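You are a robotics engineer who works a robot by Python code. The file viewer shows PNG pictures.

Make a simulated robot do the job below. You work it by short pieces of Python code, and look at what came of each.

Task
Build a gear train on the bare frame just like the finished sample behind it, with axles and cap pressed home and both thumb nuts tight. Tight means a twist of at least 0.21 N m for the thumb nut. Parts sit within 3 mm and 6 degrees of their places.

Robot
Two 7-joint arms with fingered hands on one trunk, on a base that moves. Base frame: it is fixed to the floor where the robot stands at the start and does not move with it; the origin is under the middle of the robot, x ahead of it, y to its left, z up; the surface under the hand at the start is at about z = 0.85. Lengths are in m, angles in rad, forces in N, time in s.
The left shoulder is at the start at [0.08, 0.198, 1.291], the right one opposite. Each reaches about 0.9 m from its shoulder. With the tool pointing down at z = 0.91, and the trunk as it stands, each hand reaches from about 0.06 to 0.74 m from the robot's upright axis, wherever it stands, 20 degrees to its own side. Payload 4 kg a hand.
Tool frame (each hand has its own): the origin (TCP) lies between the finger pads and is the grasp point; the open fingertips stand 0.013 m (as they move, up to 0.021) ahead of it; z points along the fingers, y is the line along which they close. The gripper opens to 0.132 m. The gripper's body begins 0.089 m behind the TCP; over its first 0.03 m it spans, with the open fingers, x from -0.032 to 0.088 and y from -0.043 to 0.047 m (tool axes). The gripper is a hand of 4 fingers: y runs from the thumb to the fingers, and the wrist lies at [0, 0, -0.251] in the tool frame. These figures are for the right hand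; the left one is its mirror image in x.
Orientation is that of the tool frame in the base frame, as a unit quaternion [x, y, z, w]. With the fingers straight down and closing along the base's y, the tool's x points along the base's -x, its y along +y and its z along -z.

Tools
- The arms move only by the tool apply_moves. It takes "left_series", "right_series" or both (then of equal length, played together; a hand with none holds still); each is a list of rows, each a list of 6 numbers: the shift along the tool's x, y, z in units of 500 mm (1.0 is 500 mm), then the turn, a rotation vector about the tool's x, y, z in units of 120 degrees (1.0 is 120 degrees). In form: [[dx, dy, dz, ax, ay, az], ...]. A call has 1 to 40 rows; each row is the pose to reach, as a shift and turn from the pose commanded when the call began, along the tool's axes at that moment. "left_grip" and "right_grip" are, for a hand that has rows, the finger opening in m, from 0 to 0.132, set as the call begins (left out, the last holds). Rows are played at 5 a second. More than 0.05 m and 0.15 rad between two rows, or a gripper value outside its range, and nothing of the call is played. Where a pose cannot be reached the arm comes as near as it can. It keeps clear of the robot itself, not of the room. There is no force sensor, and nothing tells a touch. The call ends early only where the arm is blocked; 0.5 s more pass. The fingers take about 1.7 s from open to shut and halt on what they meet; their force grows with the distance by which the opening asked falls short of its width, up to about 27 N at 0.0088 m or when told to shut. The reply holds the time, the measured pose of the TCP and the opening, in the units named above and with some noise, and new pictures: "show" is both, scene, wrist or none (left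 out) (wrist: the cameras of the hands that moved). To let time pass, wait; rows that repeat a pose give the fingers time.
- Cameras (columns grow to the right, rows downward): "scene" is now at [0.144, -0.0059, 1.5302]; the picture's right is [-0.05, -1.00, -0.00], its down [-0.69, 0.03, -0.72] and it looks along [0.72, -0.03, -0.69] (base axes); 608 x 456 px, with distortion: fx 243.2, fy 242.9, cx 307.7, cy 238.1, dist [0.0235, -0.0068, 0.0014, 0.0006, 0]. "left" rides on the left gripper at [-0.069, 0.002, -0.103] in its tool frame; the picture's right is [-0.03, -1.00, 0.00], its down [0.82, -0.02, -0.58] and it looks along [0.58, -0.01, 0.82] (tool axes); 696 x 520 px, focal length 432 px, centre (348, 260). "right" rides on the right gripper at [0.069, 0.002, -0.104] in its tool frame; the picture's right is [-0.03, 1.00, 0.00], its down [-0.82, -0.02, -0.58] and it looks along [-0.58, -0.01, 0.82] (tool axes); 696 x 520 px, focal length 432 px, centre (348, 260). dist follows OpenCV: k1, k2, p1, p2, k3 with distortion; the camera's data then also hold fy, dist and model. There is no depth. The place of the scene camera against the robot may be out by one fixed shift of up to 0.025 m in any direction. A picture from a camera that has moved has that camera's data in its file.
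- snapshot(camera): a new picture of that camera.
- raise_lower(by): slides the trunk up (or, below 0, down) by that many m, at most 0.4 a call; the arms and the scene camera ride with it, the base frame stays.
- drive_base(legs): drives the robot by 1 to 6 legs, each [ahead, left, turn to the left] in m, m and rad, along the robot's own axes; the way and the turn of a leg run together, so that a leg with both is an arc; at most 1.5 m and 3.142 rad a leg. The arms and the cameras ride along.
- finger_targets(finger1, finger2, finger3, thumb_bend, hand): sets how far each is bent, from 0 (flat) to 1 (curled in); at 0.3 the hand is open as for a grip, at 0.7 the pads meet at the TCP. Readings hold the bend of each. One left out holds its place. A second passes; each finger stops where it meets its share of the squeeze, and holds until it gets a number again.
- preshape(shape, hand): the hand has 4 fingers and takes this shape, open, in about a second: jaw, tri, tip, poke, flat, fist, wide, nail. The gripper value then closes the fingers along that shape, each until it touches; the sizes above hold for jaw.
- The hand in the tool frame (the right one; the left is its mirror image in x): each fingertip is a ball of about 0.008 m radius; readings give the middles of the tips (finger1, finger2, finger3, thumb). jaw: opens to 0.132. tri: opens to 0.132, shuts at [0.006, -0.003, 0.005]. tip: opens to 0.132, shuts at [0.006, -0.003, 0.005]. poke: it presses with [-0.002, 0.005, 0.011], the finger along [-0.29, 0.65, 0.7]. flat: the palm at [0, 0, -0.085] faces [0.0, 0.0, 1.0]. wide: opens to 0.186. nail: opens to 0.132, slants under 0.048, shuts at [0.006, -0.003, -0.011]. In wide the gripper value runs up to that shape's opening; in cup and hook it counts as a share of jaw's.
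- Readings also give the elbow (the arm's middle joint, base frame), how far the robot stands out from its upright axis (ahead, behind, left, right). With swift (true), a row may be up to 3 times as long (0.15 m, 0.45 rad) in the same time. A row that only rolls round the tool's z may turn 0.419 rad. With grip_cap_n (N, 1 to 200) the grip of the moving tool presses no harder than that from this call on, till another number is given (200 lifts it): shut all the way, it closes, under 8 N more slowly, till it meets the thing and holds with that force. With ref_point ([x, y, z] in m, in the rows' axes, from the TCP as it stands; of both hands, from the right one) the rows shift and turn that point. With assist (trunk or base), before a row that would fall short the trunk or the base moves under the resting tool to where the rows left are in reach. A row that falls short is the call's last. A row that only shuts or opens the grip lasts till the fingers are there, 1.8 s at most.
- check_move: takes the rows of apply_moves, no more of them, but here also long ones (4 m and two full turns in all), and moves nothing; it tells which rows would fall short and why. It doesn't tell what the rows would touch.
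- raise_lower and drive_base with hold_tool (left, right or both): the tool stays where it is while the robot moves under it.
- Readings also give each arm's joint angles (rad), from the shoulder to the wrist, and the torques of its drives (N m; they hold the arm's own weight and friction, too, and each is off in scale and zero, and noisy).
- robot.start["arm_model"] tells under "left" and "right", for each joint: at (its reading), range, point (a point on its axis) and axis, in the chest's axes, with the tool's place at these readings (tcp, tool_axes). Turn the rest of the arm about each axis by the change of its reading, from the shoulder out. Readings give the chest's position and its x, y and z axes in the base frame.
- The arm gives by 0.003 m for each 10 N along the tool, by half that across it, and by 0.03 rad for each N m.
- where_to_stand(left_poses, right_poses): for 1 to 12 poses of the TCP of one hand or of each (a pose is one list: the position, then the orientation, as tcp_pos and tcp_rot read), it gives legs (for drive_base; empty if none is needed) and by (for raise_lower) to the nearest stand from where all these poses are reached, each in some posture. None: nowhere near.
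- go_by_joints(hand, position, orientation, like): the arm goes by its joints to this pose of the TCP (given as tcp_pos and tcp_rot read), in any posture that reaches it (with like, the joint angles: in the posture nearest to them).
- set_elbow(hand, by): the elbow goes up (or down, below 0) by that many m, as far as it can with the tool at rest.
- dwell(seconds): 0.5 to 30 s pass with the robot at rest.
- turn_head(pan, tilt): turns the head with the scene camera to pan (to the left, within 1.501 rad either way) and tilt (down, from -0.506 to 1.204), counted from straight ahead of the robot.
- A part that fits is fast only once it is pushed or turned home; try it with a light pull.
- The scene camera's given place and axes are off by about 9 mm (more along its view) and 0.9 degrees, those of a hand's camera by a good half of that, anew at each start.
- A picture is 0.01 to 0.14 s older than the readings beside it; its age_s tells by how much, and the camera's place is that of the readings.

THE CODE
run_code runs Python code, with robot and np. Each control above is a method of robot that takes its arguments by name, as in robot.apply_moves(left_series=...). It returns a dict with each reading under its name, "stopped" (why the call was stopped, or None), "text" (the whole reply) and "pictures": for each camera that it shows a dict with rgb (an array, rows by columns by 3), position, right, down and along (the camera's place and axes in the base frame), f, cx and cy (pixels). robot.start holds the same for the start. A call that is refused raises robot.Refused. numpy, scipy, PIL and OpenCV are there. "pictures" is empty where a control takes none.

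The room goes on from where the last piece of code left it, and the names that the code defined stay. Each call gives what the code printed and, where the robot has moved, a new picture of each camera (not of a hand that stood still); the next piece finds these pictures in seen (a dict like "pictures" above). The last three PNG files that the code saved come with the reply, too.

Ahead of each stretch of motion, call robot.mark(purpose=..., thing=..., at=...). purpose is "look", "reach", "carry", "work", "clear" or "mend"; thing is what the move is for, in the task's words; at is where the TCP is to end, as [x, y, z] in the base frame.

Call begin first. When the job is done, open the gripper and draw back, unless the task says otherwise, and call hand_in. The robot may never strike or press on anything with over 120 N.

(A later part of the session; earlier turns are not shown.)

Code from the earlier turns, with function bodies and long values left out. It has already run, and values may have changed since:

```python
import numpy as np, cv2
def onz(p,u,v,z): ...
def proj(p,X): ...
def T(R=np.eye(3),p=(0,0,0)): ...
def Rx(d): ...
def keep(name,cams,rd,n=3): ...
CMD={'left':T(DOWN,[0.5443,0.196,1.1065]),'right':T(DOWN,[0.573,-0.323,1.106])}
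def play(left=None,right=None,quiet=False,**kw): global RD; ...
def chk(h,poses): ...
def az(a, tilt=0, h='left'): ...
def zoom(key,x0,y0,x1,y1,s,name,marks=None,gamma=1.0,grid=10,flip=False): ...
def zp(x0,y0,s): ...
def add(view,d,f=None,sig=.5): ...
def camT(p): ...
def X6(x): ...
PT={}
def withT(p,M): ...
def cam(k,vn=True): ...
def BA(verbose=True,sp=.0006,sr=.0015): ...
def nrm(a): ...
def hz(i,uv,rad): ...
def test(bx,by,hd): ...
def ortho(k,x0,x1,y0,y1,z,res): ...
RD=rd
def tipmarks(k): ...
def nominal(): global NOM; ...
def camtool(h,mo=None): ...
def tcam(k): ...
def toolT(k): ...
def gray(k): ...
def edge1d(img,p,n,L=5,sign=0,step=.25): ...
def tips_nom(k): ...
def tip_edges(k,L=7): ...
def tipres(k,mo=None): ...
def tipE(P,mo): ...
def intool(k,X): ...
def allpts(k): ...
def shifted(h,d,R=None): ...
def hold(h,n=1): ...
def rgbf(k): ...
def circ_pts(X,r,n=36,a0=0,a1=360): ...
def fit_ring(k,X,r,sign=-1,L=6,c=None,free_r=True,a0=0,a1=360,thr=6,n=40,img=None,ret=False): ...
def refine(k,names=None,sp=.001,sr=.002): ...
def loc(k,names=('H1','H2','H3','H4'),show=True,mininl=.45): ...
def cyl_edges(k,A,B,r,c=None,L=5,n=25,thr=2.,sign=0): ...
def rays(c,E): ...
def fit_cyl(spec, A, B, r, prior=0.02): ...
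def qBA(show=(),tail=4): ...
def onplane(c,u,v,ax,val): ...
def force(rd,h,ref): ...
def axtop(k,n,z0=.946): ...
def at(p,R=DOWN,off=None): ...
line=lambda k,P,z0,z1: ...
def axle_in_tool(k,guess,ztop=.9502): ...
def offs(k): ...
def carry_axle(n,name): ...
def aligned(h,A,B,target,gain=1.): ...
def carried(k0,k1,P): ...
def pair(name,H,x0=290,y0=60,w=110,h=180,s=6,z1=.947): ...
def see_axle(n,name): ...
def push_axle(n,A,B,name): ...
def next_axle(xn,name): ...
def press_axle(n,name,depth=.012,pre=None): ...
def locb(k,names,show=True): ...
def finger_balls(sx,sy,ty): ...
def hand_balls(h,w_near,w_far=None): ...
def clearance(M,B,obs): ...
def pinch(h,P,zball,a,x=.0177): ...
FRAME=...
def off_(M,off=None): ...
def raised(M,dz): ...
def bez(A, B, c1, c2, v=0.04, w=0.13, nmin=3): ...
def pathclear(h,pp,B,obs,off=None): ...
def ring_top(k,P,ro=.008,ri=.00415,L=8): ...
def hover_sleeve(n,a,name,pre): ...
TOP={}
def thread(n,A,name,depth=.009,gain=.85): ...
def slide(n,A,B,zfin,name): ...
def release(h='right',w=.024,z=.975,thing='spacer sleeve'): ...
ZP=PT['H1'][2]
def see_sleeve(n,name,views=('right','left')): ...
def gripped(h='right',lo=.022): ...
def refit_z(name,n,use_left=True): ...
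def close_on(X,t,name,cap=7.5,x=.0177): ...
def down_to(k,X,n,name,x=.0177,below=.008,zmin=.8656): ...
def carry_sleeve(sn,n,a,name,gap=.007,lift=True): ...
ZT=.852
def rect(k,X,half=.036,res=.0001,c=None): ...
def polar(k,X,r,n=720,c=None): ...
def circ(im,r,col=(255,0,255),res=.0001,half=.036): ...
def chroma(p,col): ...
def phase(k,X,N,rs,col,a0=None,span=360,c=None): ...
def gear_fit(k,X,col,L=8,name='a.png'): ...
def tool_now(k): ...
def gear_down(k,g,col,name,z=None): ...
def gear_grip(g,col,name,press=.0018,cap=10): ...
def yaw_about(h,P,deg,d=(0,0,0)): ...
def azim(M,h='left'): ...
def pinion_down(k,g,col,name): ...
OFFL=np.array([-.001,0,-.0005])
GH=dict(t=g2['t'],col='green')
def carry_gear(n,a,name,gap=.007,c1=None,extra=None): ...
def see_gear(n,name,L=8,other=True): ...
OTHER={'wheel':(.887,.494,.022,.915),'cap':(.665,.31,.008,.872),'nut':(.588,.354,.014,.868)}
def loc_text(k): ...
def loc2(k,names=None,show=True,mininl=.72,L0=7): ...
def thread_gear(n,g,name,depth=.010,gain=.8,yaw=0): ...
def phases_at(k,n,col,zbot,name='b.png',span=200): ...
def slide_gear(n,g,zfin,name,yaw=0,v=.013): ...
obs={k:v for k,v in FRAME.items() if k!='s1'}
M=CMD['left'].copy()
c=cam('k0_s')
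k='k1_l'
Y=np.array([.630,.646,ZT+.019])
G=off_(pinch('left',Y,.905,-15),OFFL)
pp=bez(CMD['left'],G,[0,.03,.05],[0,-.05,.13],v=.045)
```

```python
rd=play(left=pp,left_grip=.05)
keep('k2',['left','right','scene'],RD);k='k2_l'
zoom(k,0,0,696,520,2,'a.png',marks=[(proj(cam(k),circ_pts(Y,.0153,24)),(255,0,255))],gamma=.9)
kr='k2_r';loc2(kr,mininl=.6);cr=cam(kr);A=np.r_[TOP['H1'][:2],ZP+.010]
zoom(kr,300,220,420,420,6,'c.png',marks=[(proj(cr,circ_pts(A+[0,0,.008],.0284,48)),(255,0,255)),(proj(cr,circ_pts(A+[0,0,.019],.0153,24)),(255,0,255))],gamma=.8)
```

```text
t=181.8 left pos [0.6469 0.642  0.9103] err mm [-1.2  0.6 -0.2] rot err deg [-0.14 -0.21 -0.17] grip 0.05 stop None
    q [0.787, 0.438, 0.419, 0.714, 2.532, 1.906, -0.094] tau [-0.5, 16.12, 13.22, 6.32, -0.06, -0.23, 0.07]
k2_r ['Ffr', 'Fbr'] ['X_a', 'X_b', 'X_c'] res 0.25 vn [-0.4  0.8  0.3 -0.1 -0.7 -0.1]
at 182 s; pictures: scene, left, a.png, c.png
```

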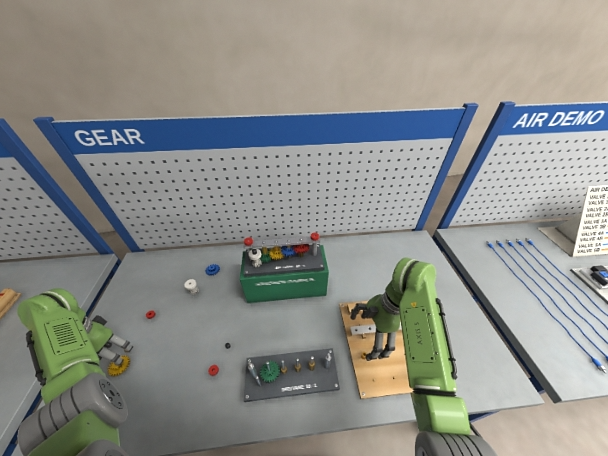

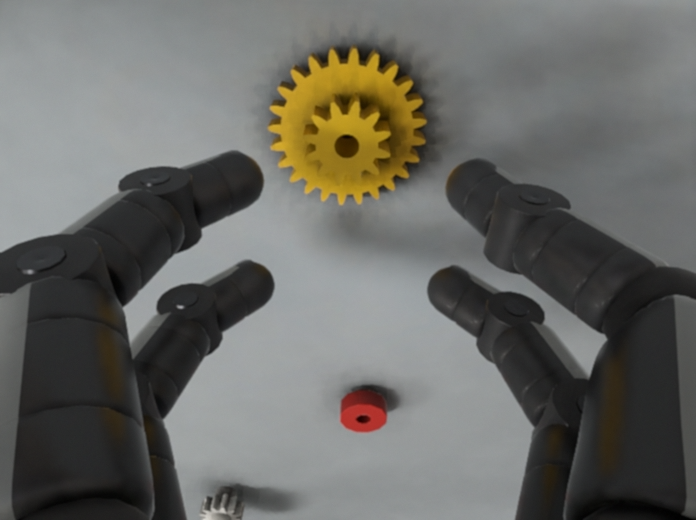

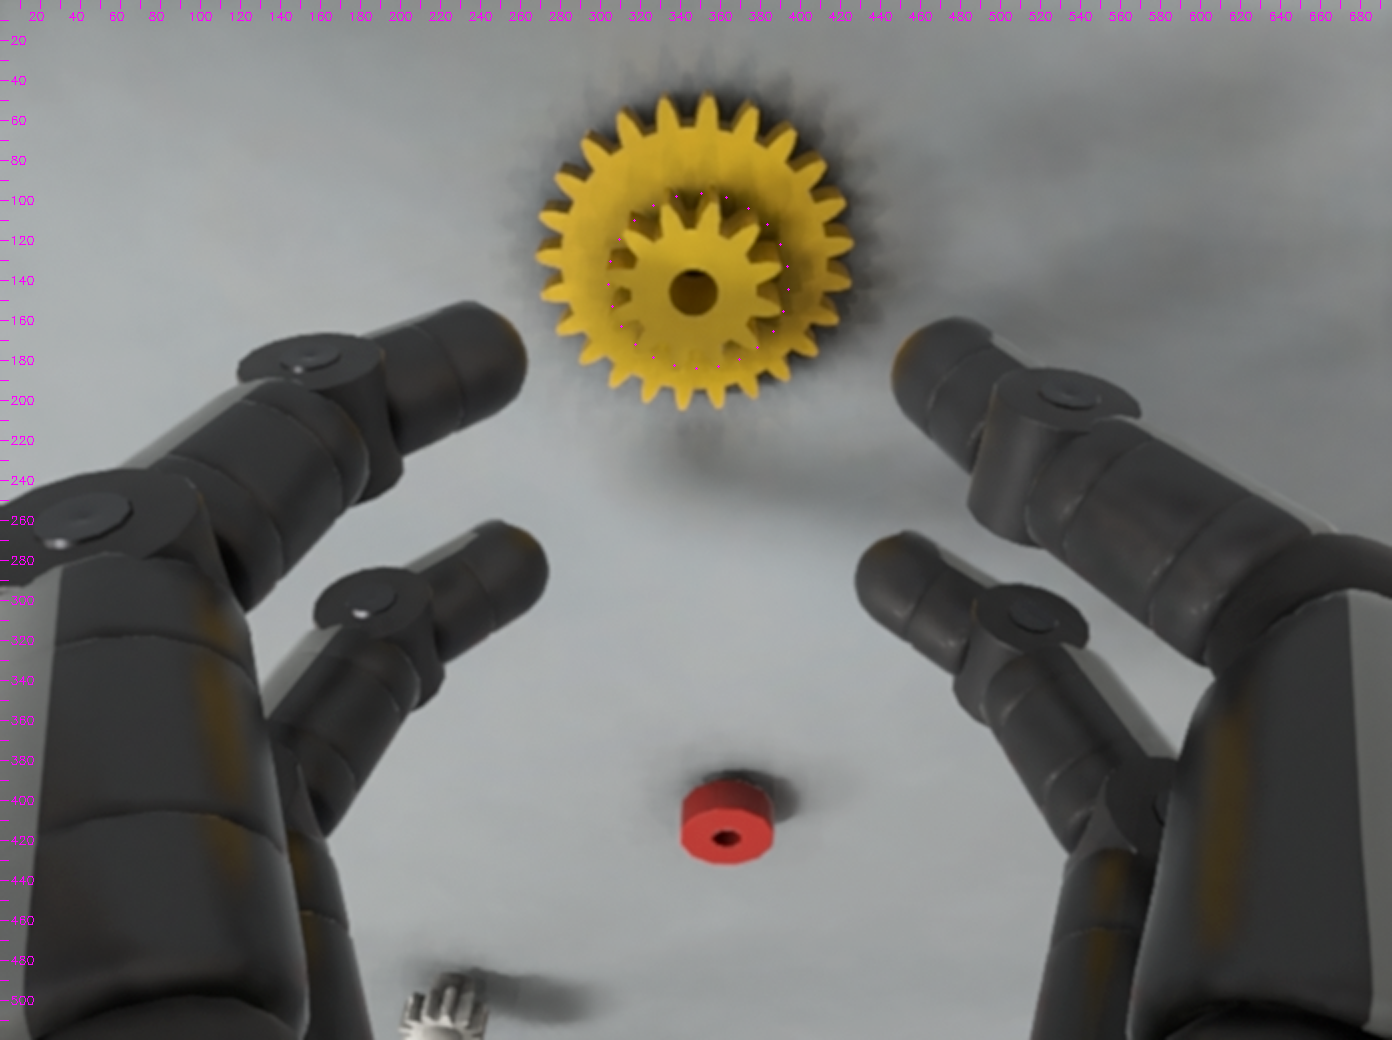

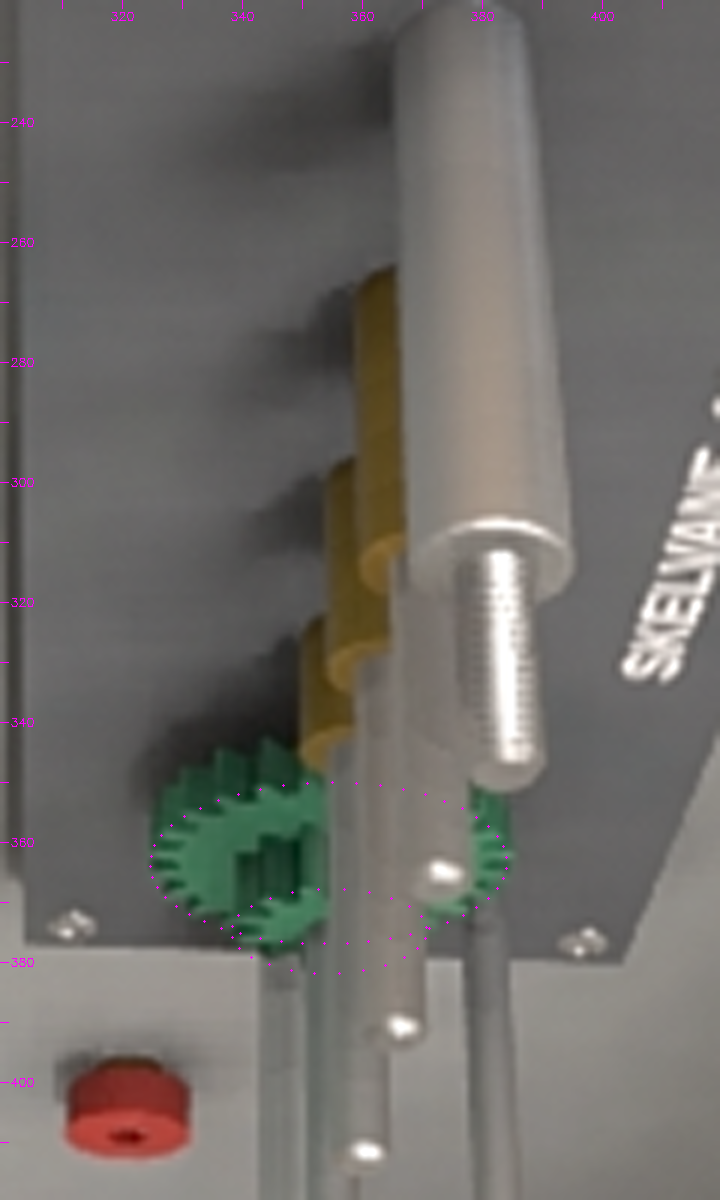

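```python
k='k2_l';g=gear_fit(k,onz(cam(k),346.5,145.5,ZT+.019),'yellow',L=5)
print('nutB',onz(cam(k),363,418.5,ZT+.015), 'az',azim(toolT(k)))
dy=(g['pp']+15-90-azim(toolT(k))+15)%30-15;print(dy)
```

```text
yellow bore [0.6309 0.6449 0.871 ] inl 1.0 wheel offset mm [-0.54  0.18] wheel phase 11.6 (27.2) pinion phase 4.6 (14.5) in tool [-0.0162  0.0026  0.0385]
nutB [0.791  0.6161 0.867 ] az -15.204734212627166
4.813071573959014
at 182 s; pictures: a.png
```

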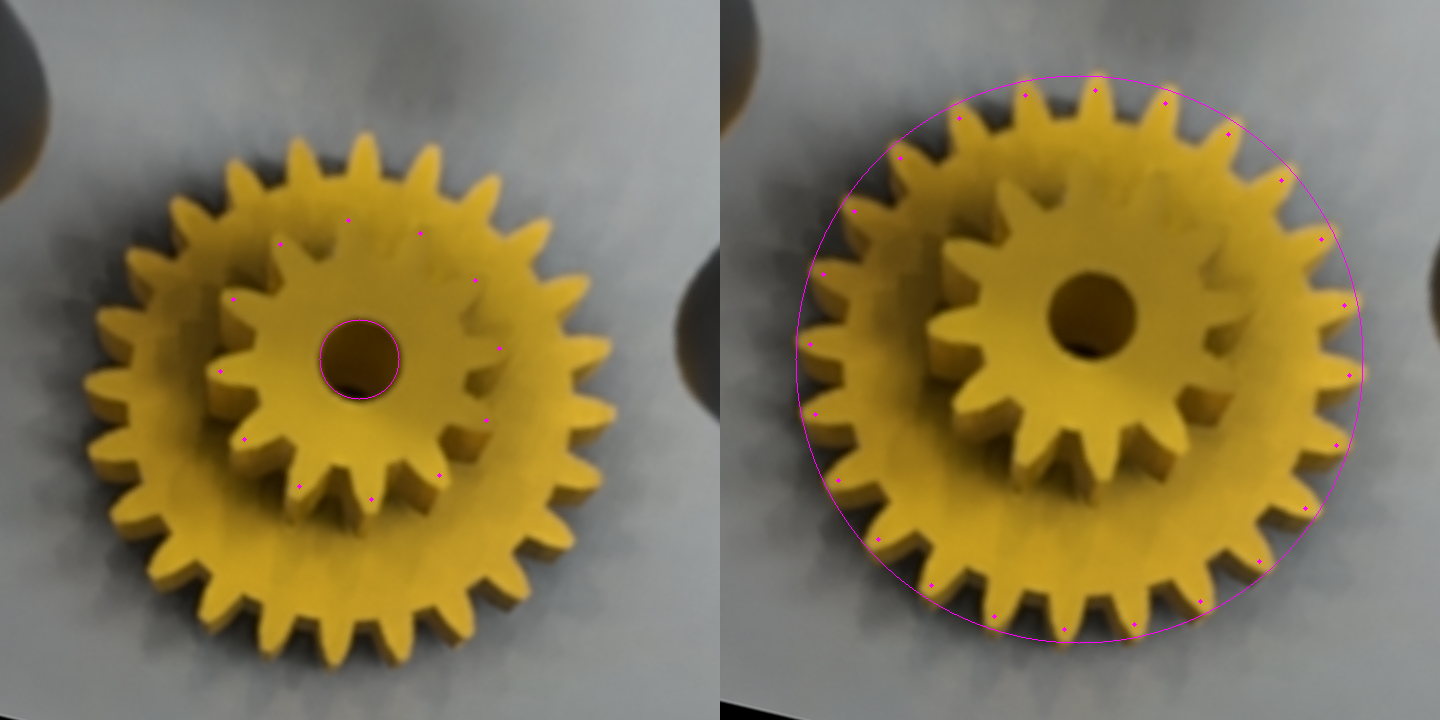

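```python
g=pinion_down('k2_l',g,'yellow','k3')
```

```text
move [ 0.001  -0.003  -0.0366] yaw 4.813071573959014
t=183.5 left pos [0.6478 0.6389 0.8735] err mm [-1.8 -1.  -0.4] rot err deg [-0.24 -0.09 -0.25] grip 0.0353 stop None
    q [0.78, 0.51, 0.293, 0.658, 2.602, 1.759, 0.063] tau [0.2, 16.33, 13.73, 6.5, -0.1, -0.13, -0.04]
F [ 1.8466  0.2268 -2.1746] [[-0.018, 0.0263, 0.0052], [0.018, 0.0262, 0.0055], [0.0183, -0.0256, 0.0051], [-0.019, -0.0262, 0.007]]
yellow bore [0.6313 0.6443 0.871 ] inl 1.0 wheel offset mm [-0.73  0.06] wheel phase 11.8 (18.7) pinion phase 4.8 (12.8) in tool [-0.0184 -0.0012  0.0032]
tool z 0.8739533334579764
at 184 s; pictures: scene, left, a.png
```

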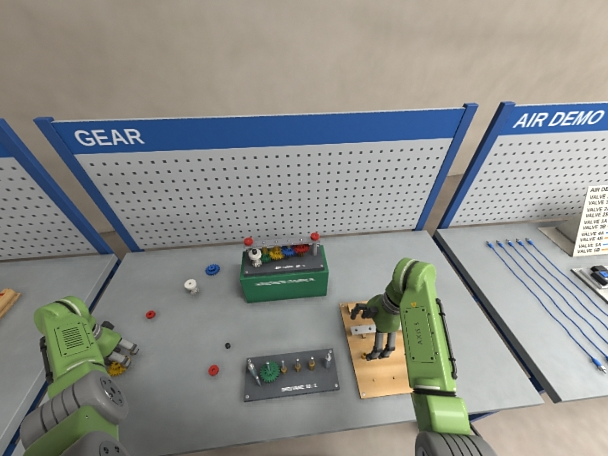

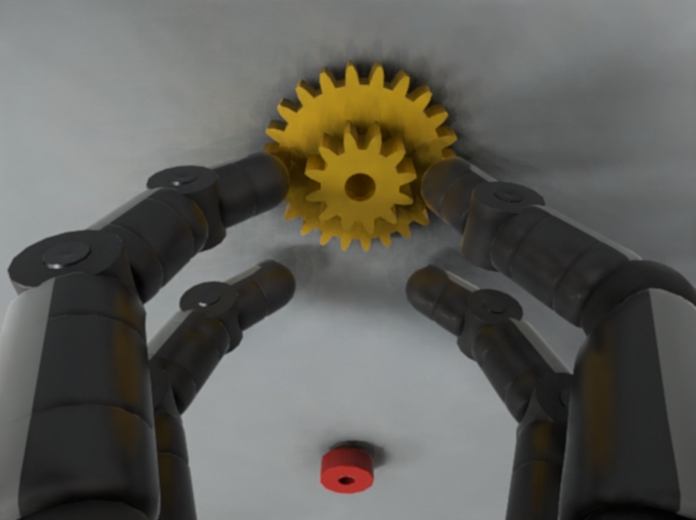

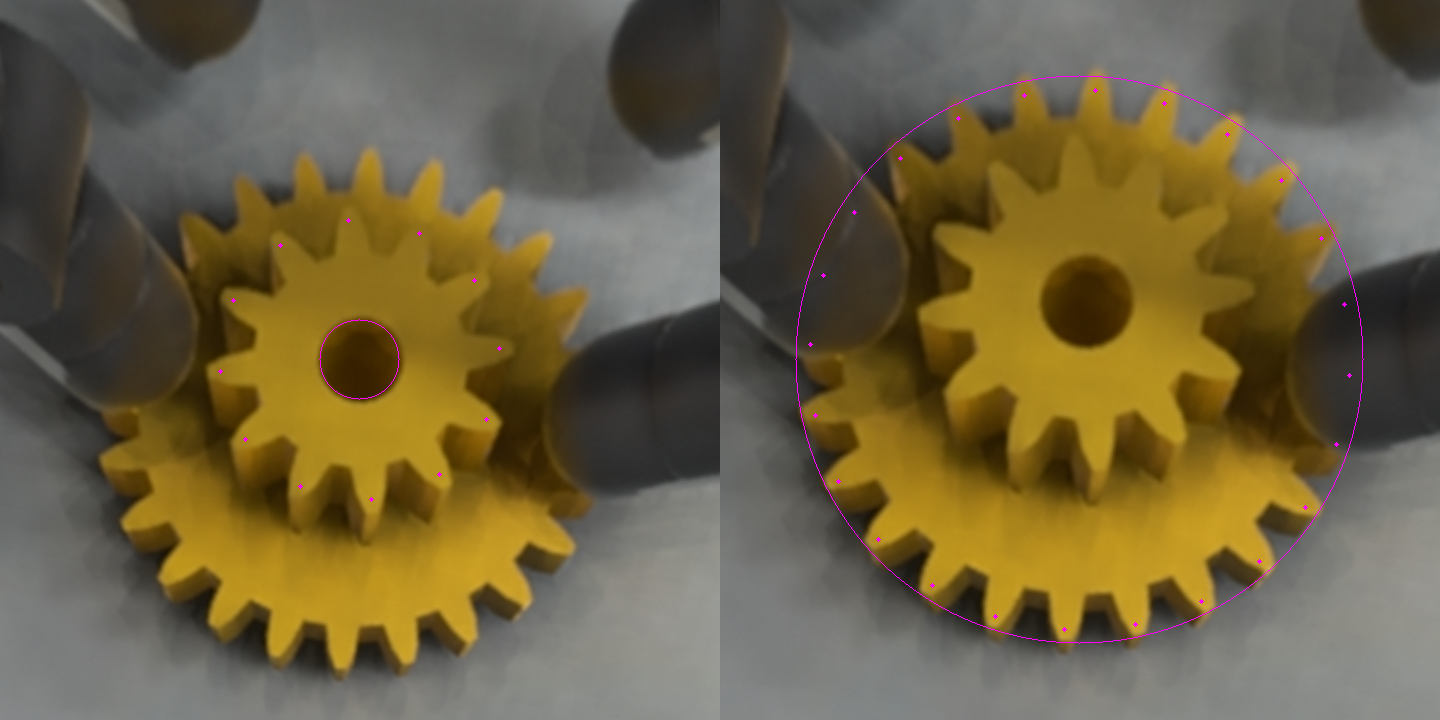

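```python
g=gear_grip(g,'yellow','k4',press=.001,cap=7.5)
```

```text
t=185.0 left pos [0.6476 0.6389 0.873 ] err mm [-2.  -1.   0.1] rot err deg [-0.24 -0.09 -0.25] grip 0.0179 stop None
    q [0.782, 0.511, 0.291, 0.656, 2.602, 1.756, 0.065] tau [-0.18, 17.12, 12.86, 6.01, -0.09, -0.23, 0.05]
F [-1.9454 -0.9821  2.3037] [[-0.0182, 0.0236, 0.0054], [0.0177, 0.0085, 0.006], [0.0176, -0.0092, 0.0047], [-0.0187, -0.022, 0.0051]]
yellow bore [0.6315 0.6419 0.871 ] inl 1.0 wheel offset mm [-0.83  0.11] wheel phase 12.3 (18.5) pinion phase 5.1 (11.9) in tool [-0.0181  0.0012  0.0034]
at 185 s; pictures: scene, left, a.png
```

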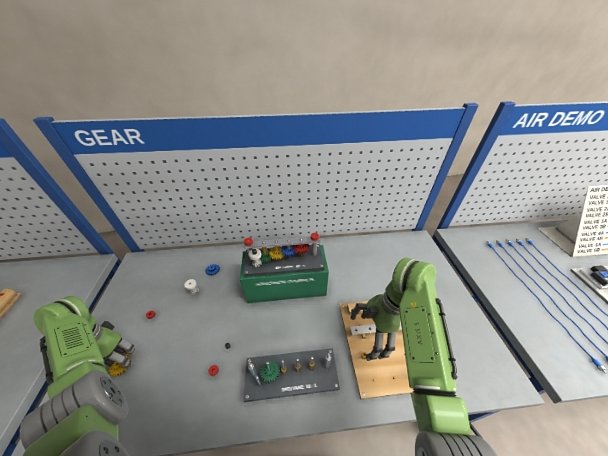

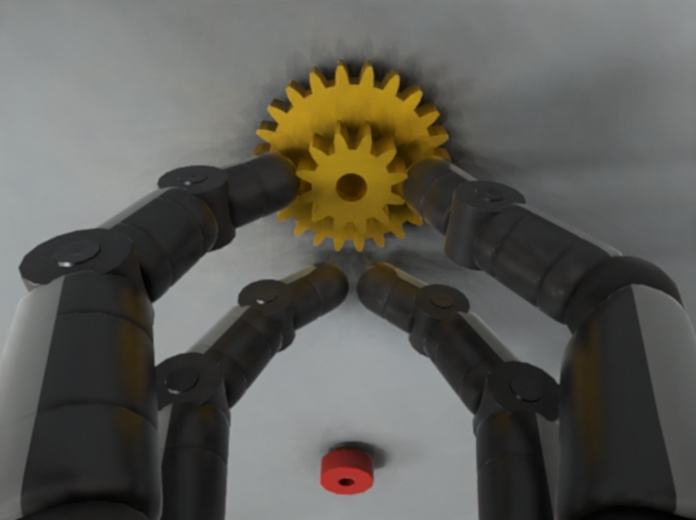

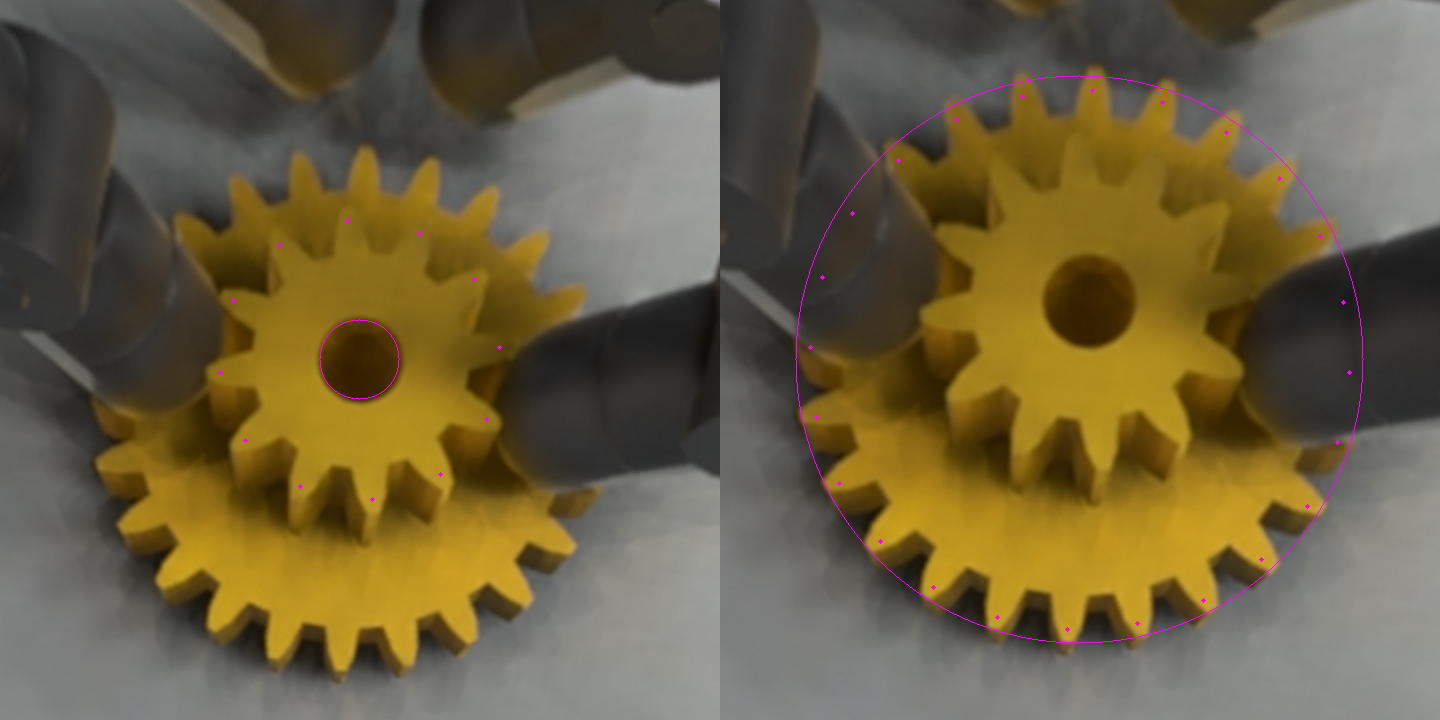

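```python
def gear_lift(g,col,name,n,cap=10):
    global GH
    t=g['t'];G=T(az(-21),TOP[n]-az(-21)@(t+[0,0,.019]));robot.mark(purpose='carry',thing=col+' gear',at=list(G[:3,3]-[0,0,.05]))
    rd=play(left=[shifted('left',[0,0,z]) for z in (.0005,.001,.002,.005,.010,.018)],left_grip=0.0,grip_cap_n=cap);print(rd['left_fingertips'])
    keep(name,['left'],RD);k=name+'_l';g=gear_fit(k,(toolT(k)@np.r_[t,1])[:3],col);GH=dict(t=g['t'],col=col);print('az',azim(toolT(k)));return g
g=gear_lift(g,'yellow','k5','H2')
```

```text
t=186.7 left pos [0.648  0.6399 0.8895] err mm [-1.6 -0.  -1.4] rot err deg [-0.24 -0.09 -0.25] grip 0.0154 stop None
    q [0.782, 0.471, 0.353, 0.695, 2.567, 1.836, 0.026] tau [-0.1, 16.79, 13.07, 6.19, 0.0, -0.32, 0.06]
[[-0.0181, 0.0216, 0.0047], [0.0181, 0.0053, 0.005], [0.0175, -0.0072, 0.0053], [-0.019, -0.0188, 0.0052]]
yellow bore [0.63   0.642  0.8871] inl 1.0 wheel offset mm [-0.84  0.23] wheel phase 12.1 (17.8) pinion phase 4.8 (15.1) in tool [-0.0182  0.0014  0.0034]
az -10.455809006132315
at 187 s; pictures: scene, left, a.png
```

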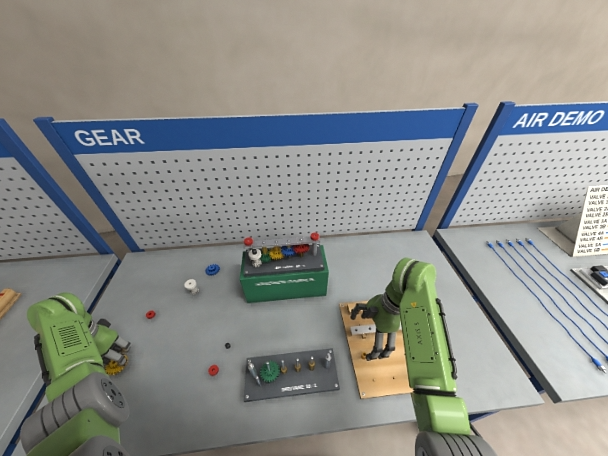

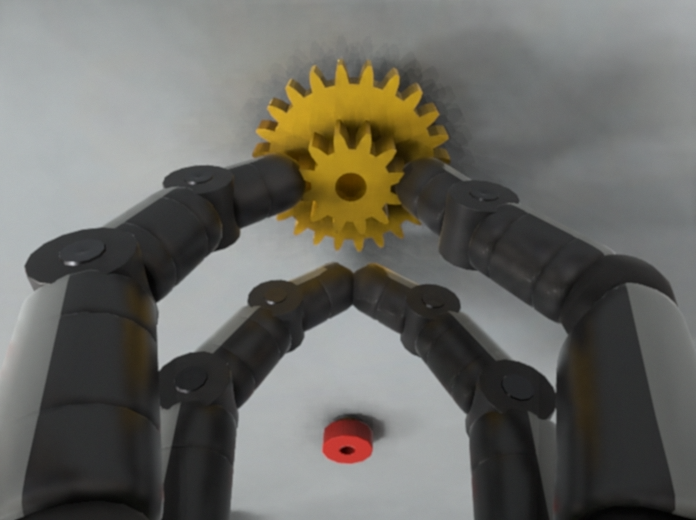

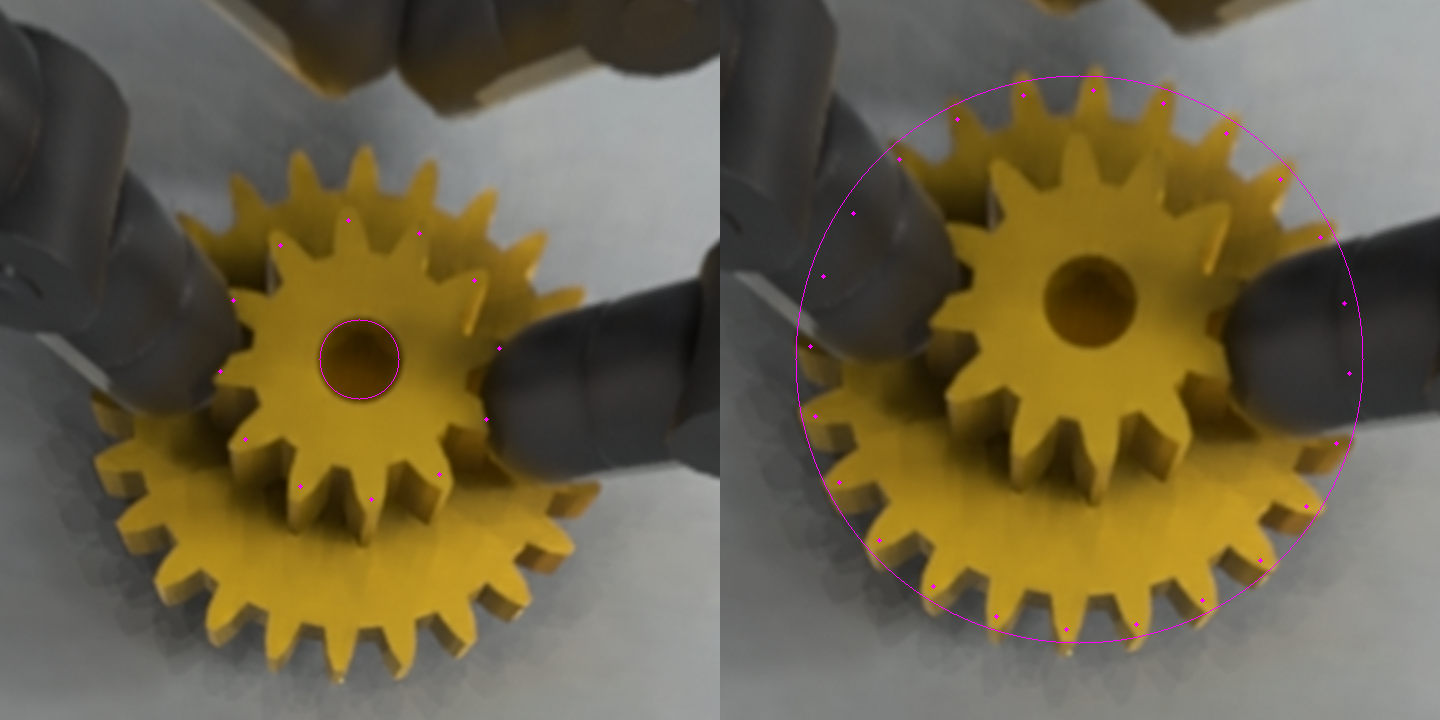

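```python
def mesh_az(pp_prev,dw,near):
    lam=-86.4;u=(pp_prev-lam)/30;pw=(lam+180+15*(.5-u))%15;a=pw-dw
    return pw,near+(a-near+7.5)%15-7.5
print(mesh_az(23.8,12.1+10.46,-21))
g=carry_gear('H2',-21.5,'k6',extra=OTHER,c1=[0,-.02,.13])
```

```text
(0.9999999999999929, -21.56000000000001)
path clearance (0.0114, 'PLst', 12)
t=190.7 left pos [0.6011 0.132  0.9754] err mm [-2.5 -1.  -1.8] rot err deg [-0.11  0.02  0.07] grip 0.0165 stop None
    q [-0.391, -0.305, 0.791, 1.489, 2.079, 2.597, 0.527] tau [-0.23, 7.46, 11.54, 7.0, 0.04, -0.26, 0.01]
[[-0.0181, 0.0217, 0.0033], [0.0185, 0.0049, 0.0041], [0.0189, -0.006, 0.0044], [-0.019, -0.0188, 0.0052]]
k6_l ['Ffr', 'Fbl', 'T1', 'TL', 'PLs2'] ['X_b', 'X_c'] res 2.1 vn [-1.1 -1.8 -0.5  0.3 -0.8  0.9]
yellow bore [0.5833 0.1379 0.9725] inl 1.0 wheel offset mm [-0.67  0.7 ] wheel phase 0.9 (19.0) pinion phase 23.8 (18.9) in tool [-0.0181  0.001   0.0034]
tool [0.6005 0.1322 0.9759] off [-0.0029 -0.0009 -0.0015] az -21.4 bottom err mm [-1.8989 -0.535   6.1802]
at 191 s; pictures: scene, left, b.png, a.png, c.png
```

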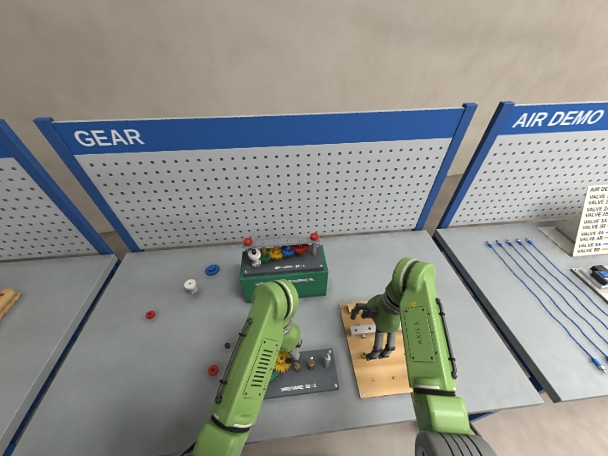

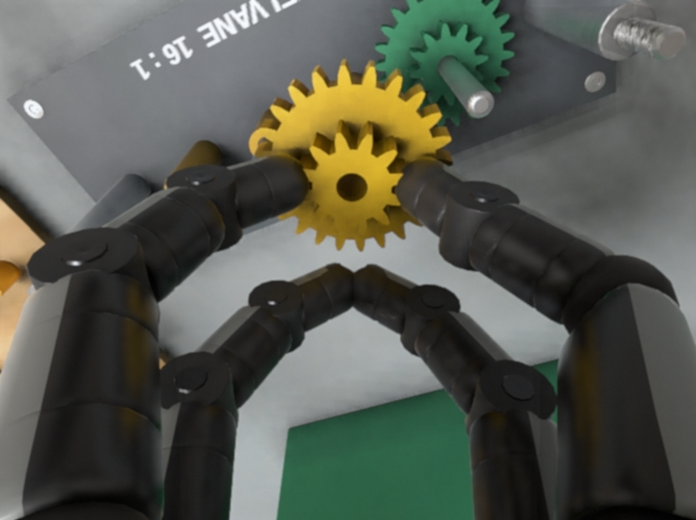

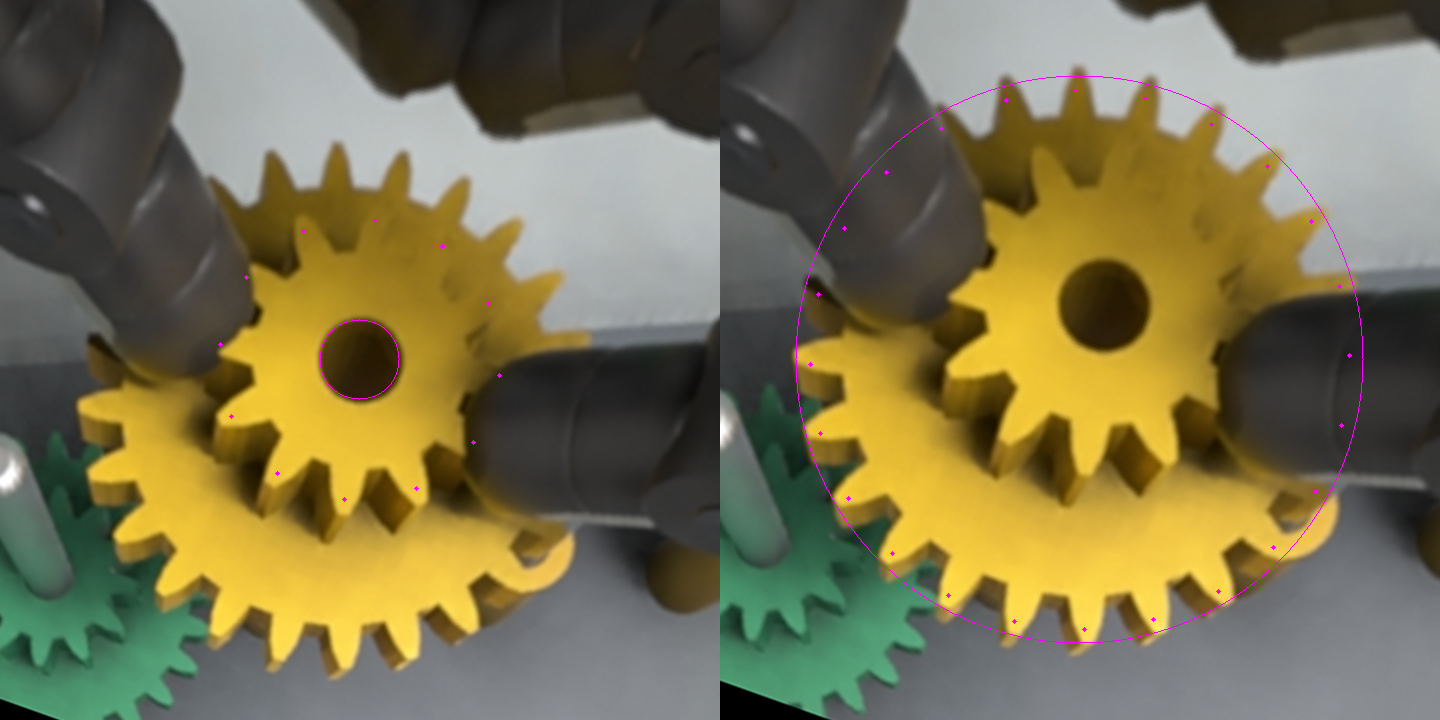

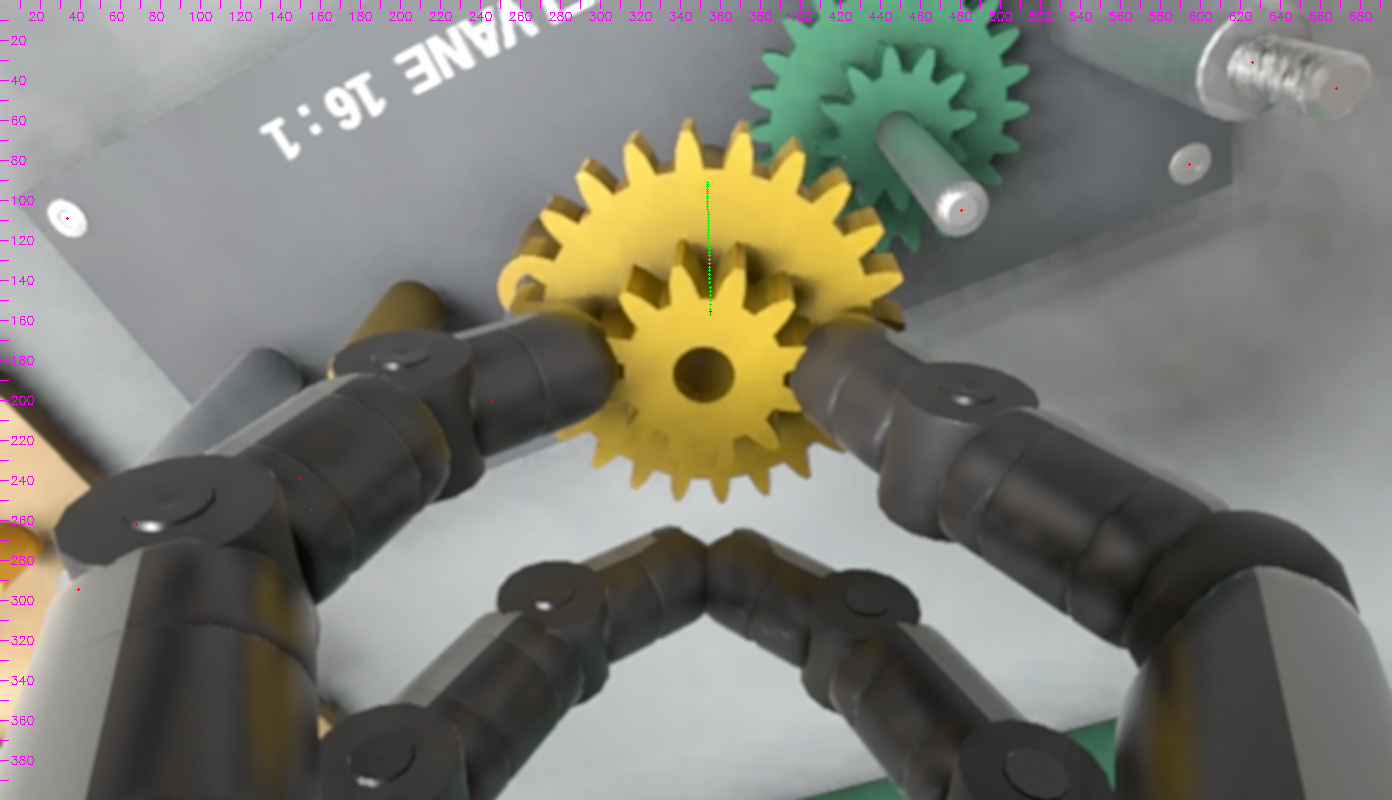

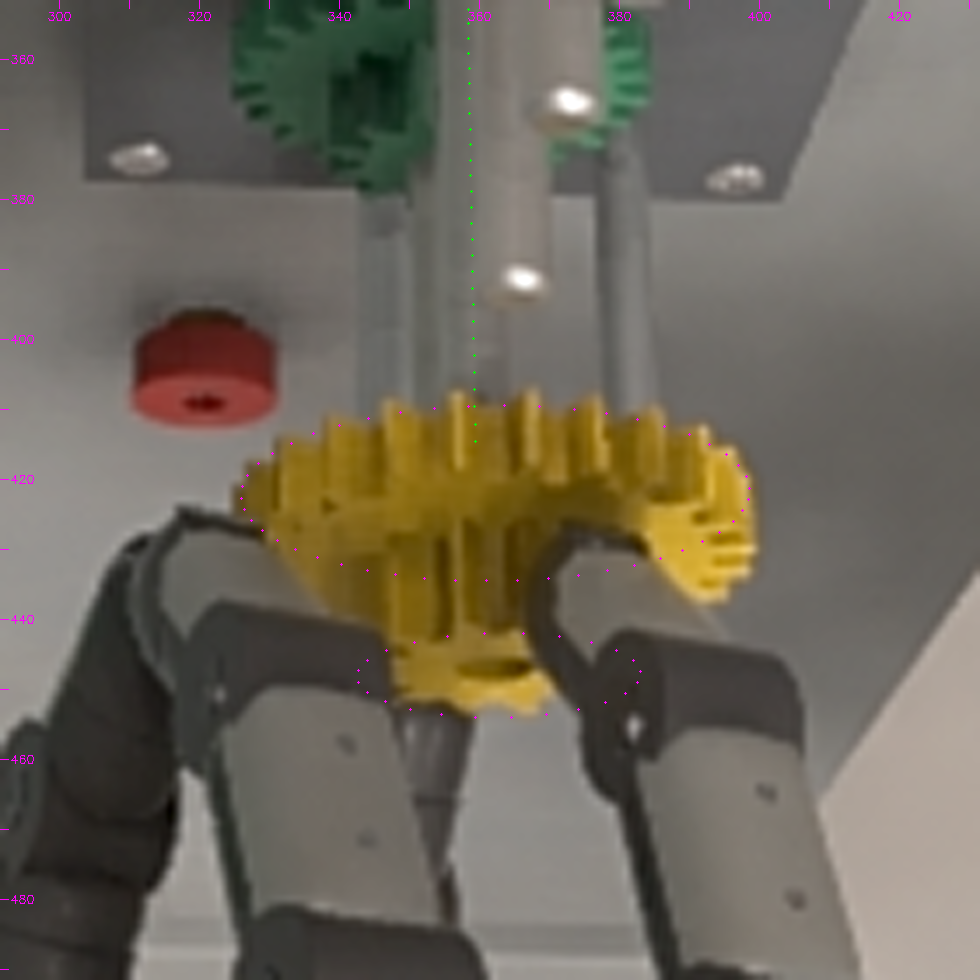

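```python
g,F=thread_gear('H2',g,'k7')
```

```text
t=192.1 left pos [0.6035 0.1327 0.9598] err mm [-1.6 -0.7 -1.3] rot err deg [-0.09  0.13  0.07] grip 0.0165 stop None
    q [-0.387, -0.272, 0.716, 1.497, 2.138, 2.524, 0.581] tau [0.46, 8.11, 11.03, 6.67, -0.16, -0.42, 0.09]
F [-3.3563  0.0878  3.0431] [[-0.018, 0.0197, 0.0042], [0.0185, 0.0049, 0.0041], [0.0189, -0.006, 0.0044], [-0.019, -0.0188, 0.0052]]
k7_l ['Fbl', 'T1', 'PLs2'] ['X_b', 'X_c'] res 1.79 vn [-0.6 -0.7 -0.6 -1.2 -0.1 -0.3]
yellow bore [0.5855 0.1383 0.9568] inl 1.0 wheel offset mm [-0.98  0.73] wheel phase 0.9 (17.3) pinion phase 23.9 (17.8) in tool [-0.0181  0.0009  0.0034]
tool [0.6027 0.1326 0.9602] off [-0.0021 -0.0008 -0.001 ] az -21.3 bottom err mm [ 0.2708 -0.0831 -9.4972]
at 192 s; pictures: scene, left, b.png, a.png, c.png
```

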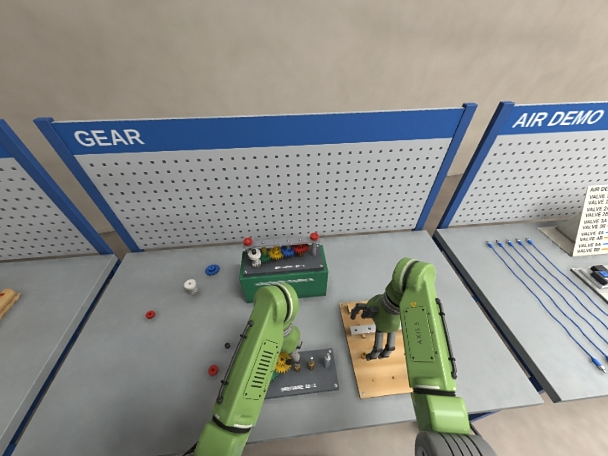

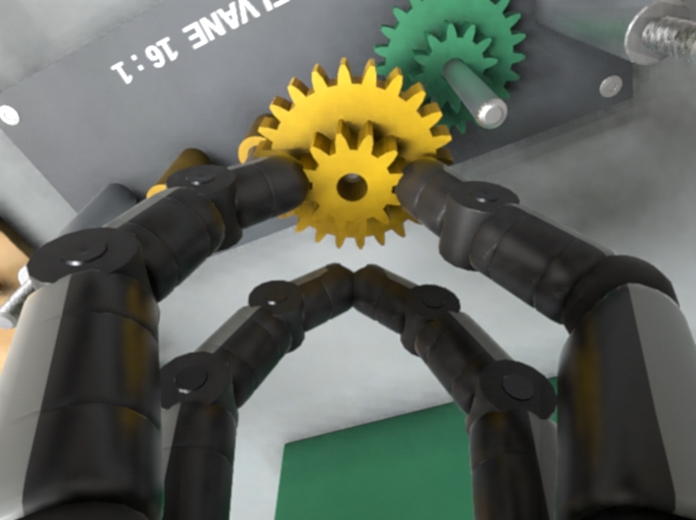

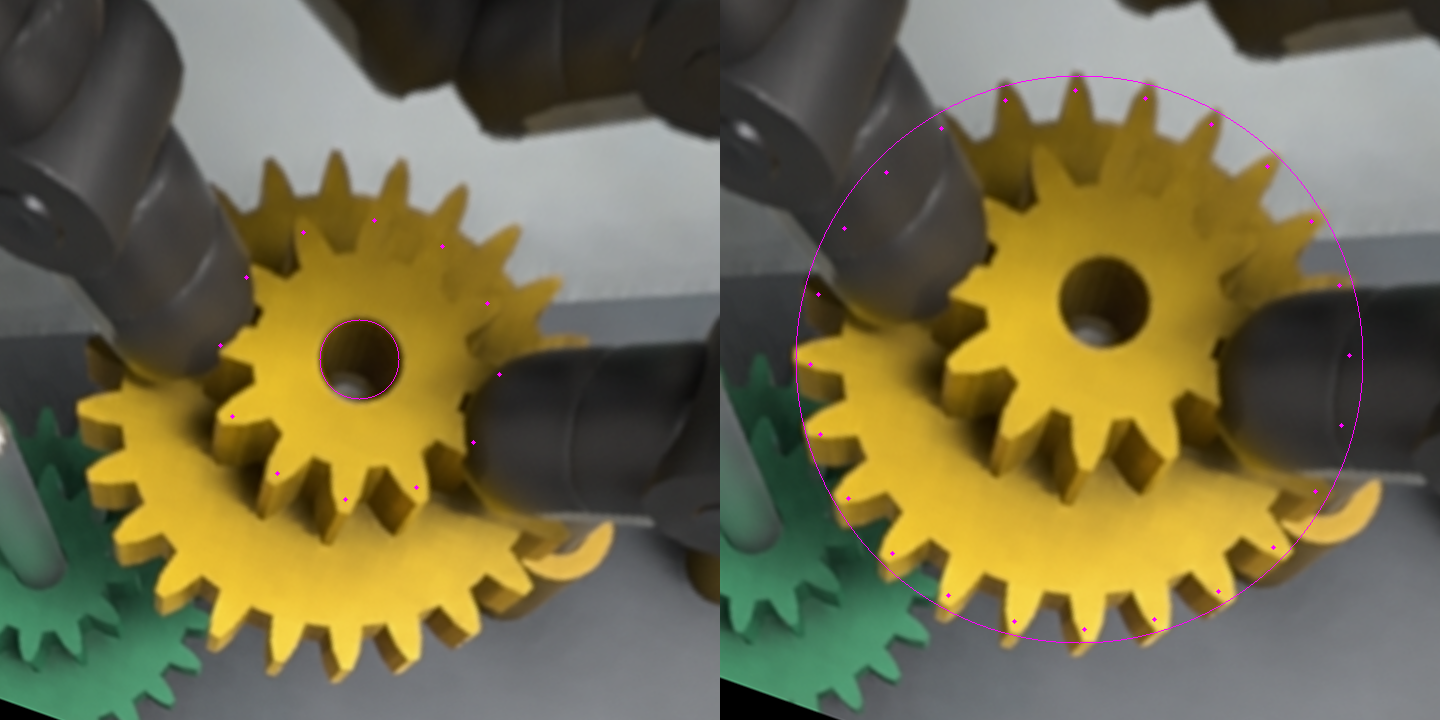

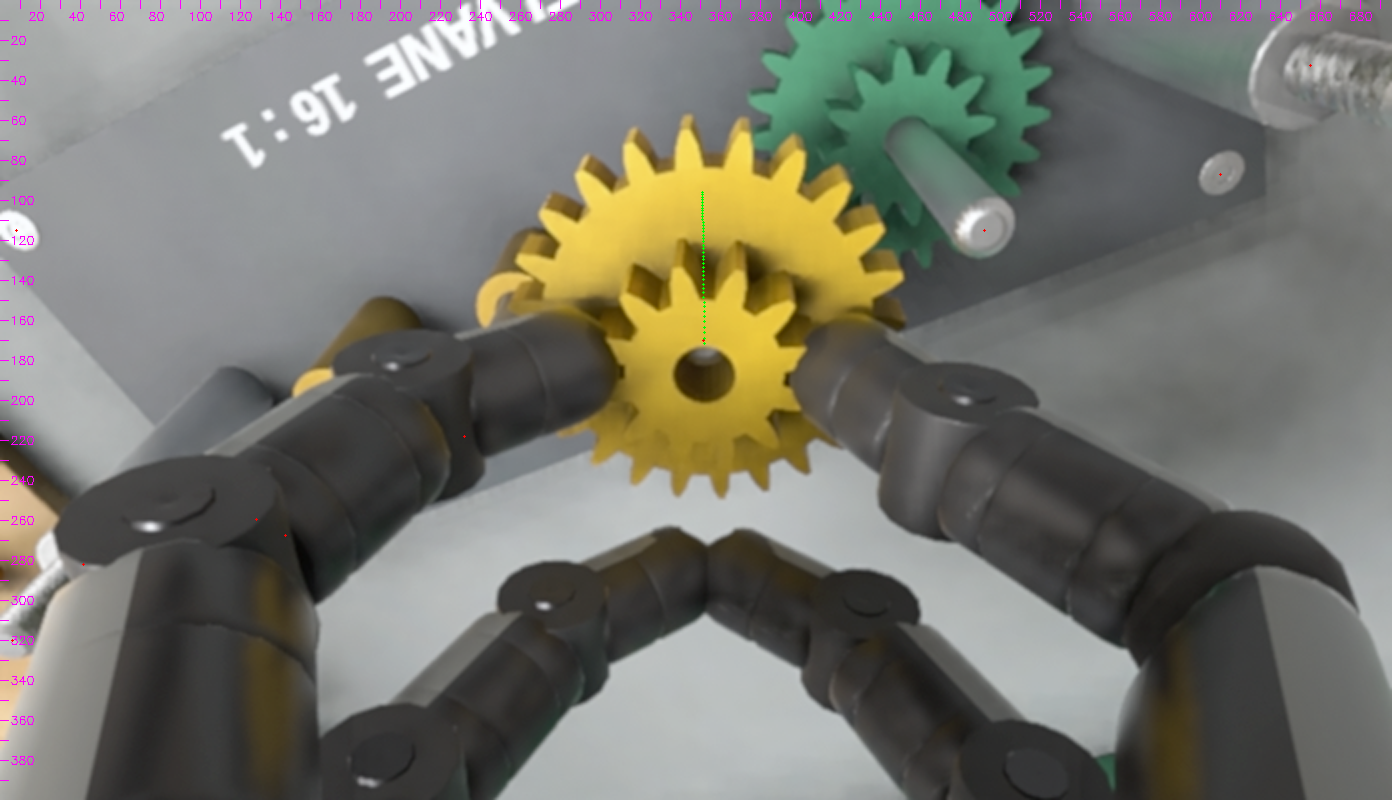

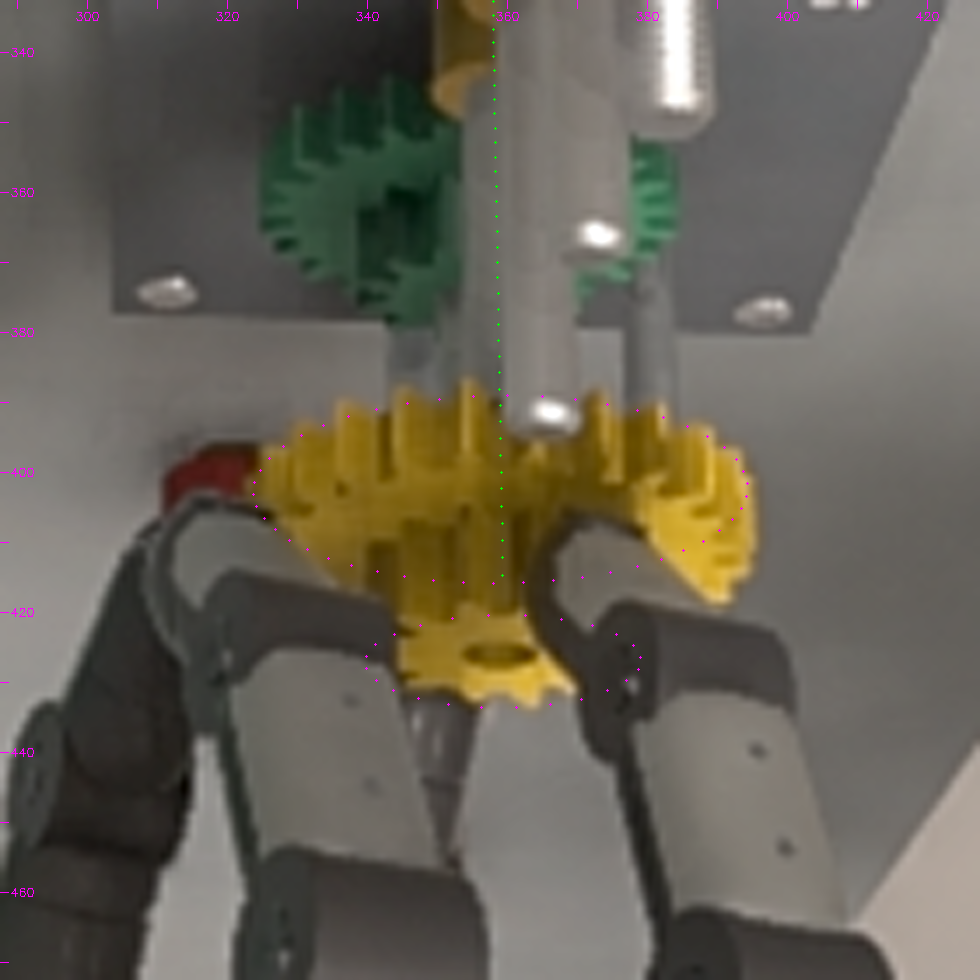

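```python
g,F=slide_gear('H2',g,0.8985,'k8')
k='k8_l';phases_at(k,'H1','green',ZP+.010,name='d.png',span=160)
zoom(k,230,0,630,300,3,'a.png',gamma=.8)
```

```text
t=193.1 left pos [0.6041 0.1328 0.9218] err mm [-0.8 -0.7  0. ] rot err deg [0.04 0.23 0.07] grip 0.0165 stop None
    q [-0.387, -0.218, 0.572, 1.497, 2.265, 2.351, 0.709] tau [0.46, 9.7, 11.75, 6.85, -0.35, -1.08, 0.03]
F [-4.5308  1.6179  2.4291] [[-0.0179, 0.0215, 0.004], [0.0185, 0.0049, 0.0041], [0.0189, -0.006, 0.0044], [-0.019, -0.0188, 0.0052]]
k8_l ['Fbl', 'T1', 'T3'] ['X_b', 'X_c'] res 0.46 vn [ 0.  -0.6  0.1  0.2  1.9  0.4]
bottom [0.5859 0.1381 0.8995] xy err [ 0.7011 -0.4055] az -21.4
yellow wheel phase 0.7 (24.6) pinion phase 23.9 (18.5)
green wheel phase 1.7 (4.9) pinion phase 26.1 (4.6)
at 193 s; pictures: scene, left, c.png, d.png, a.png
```

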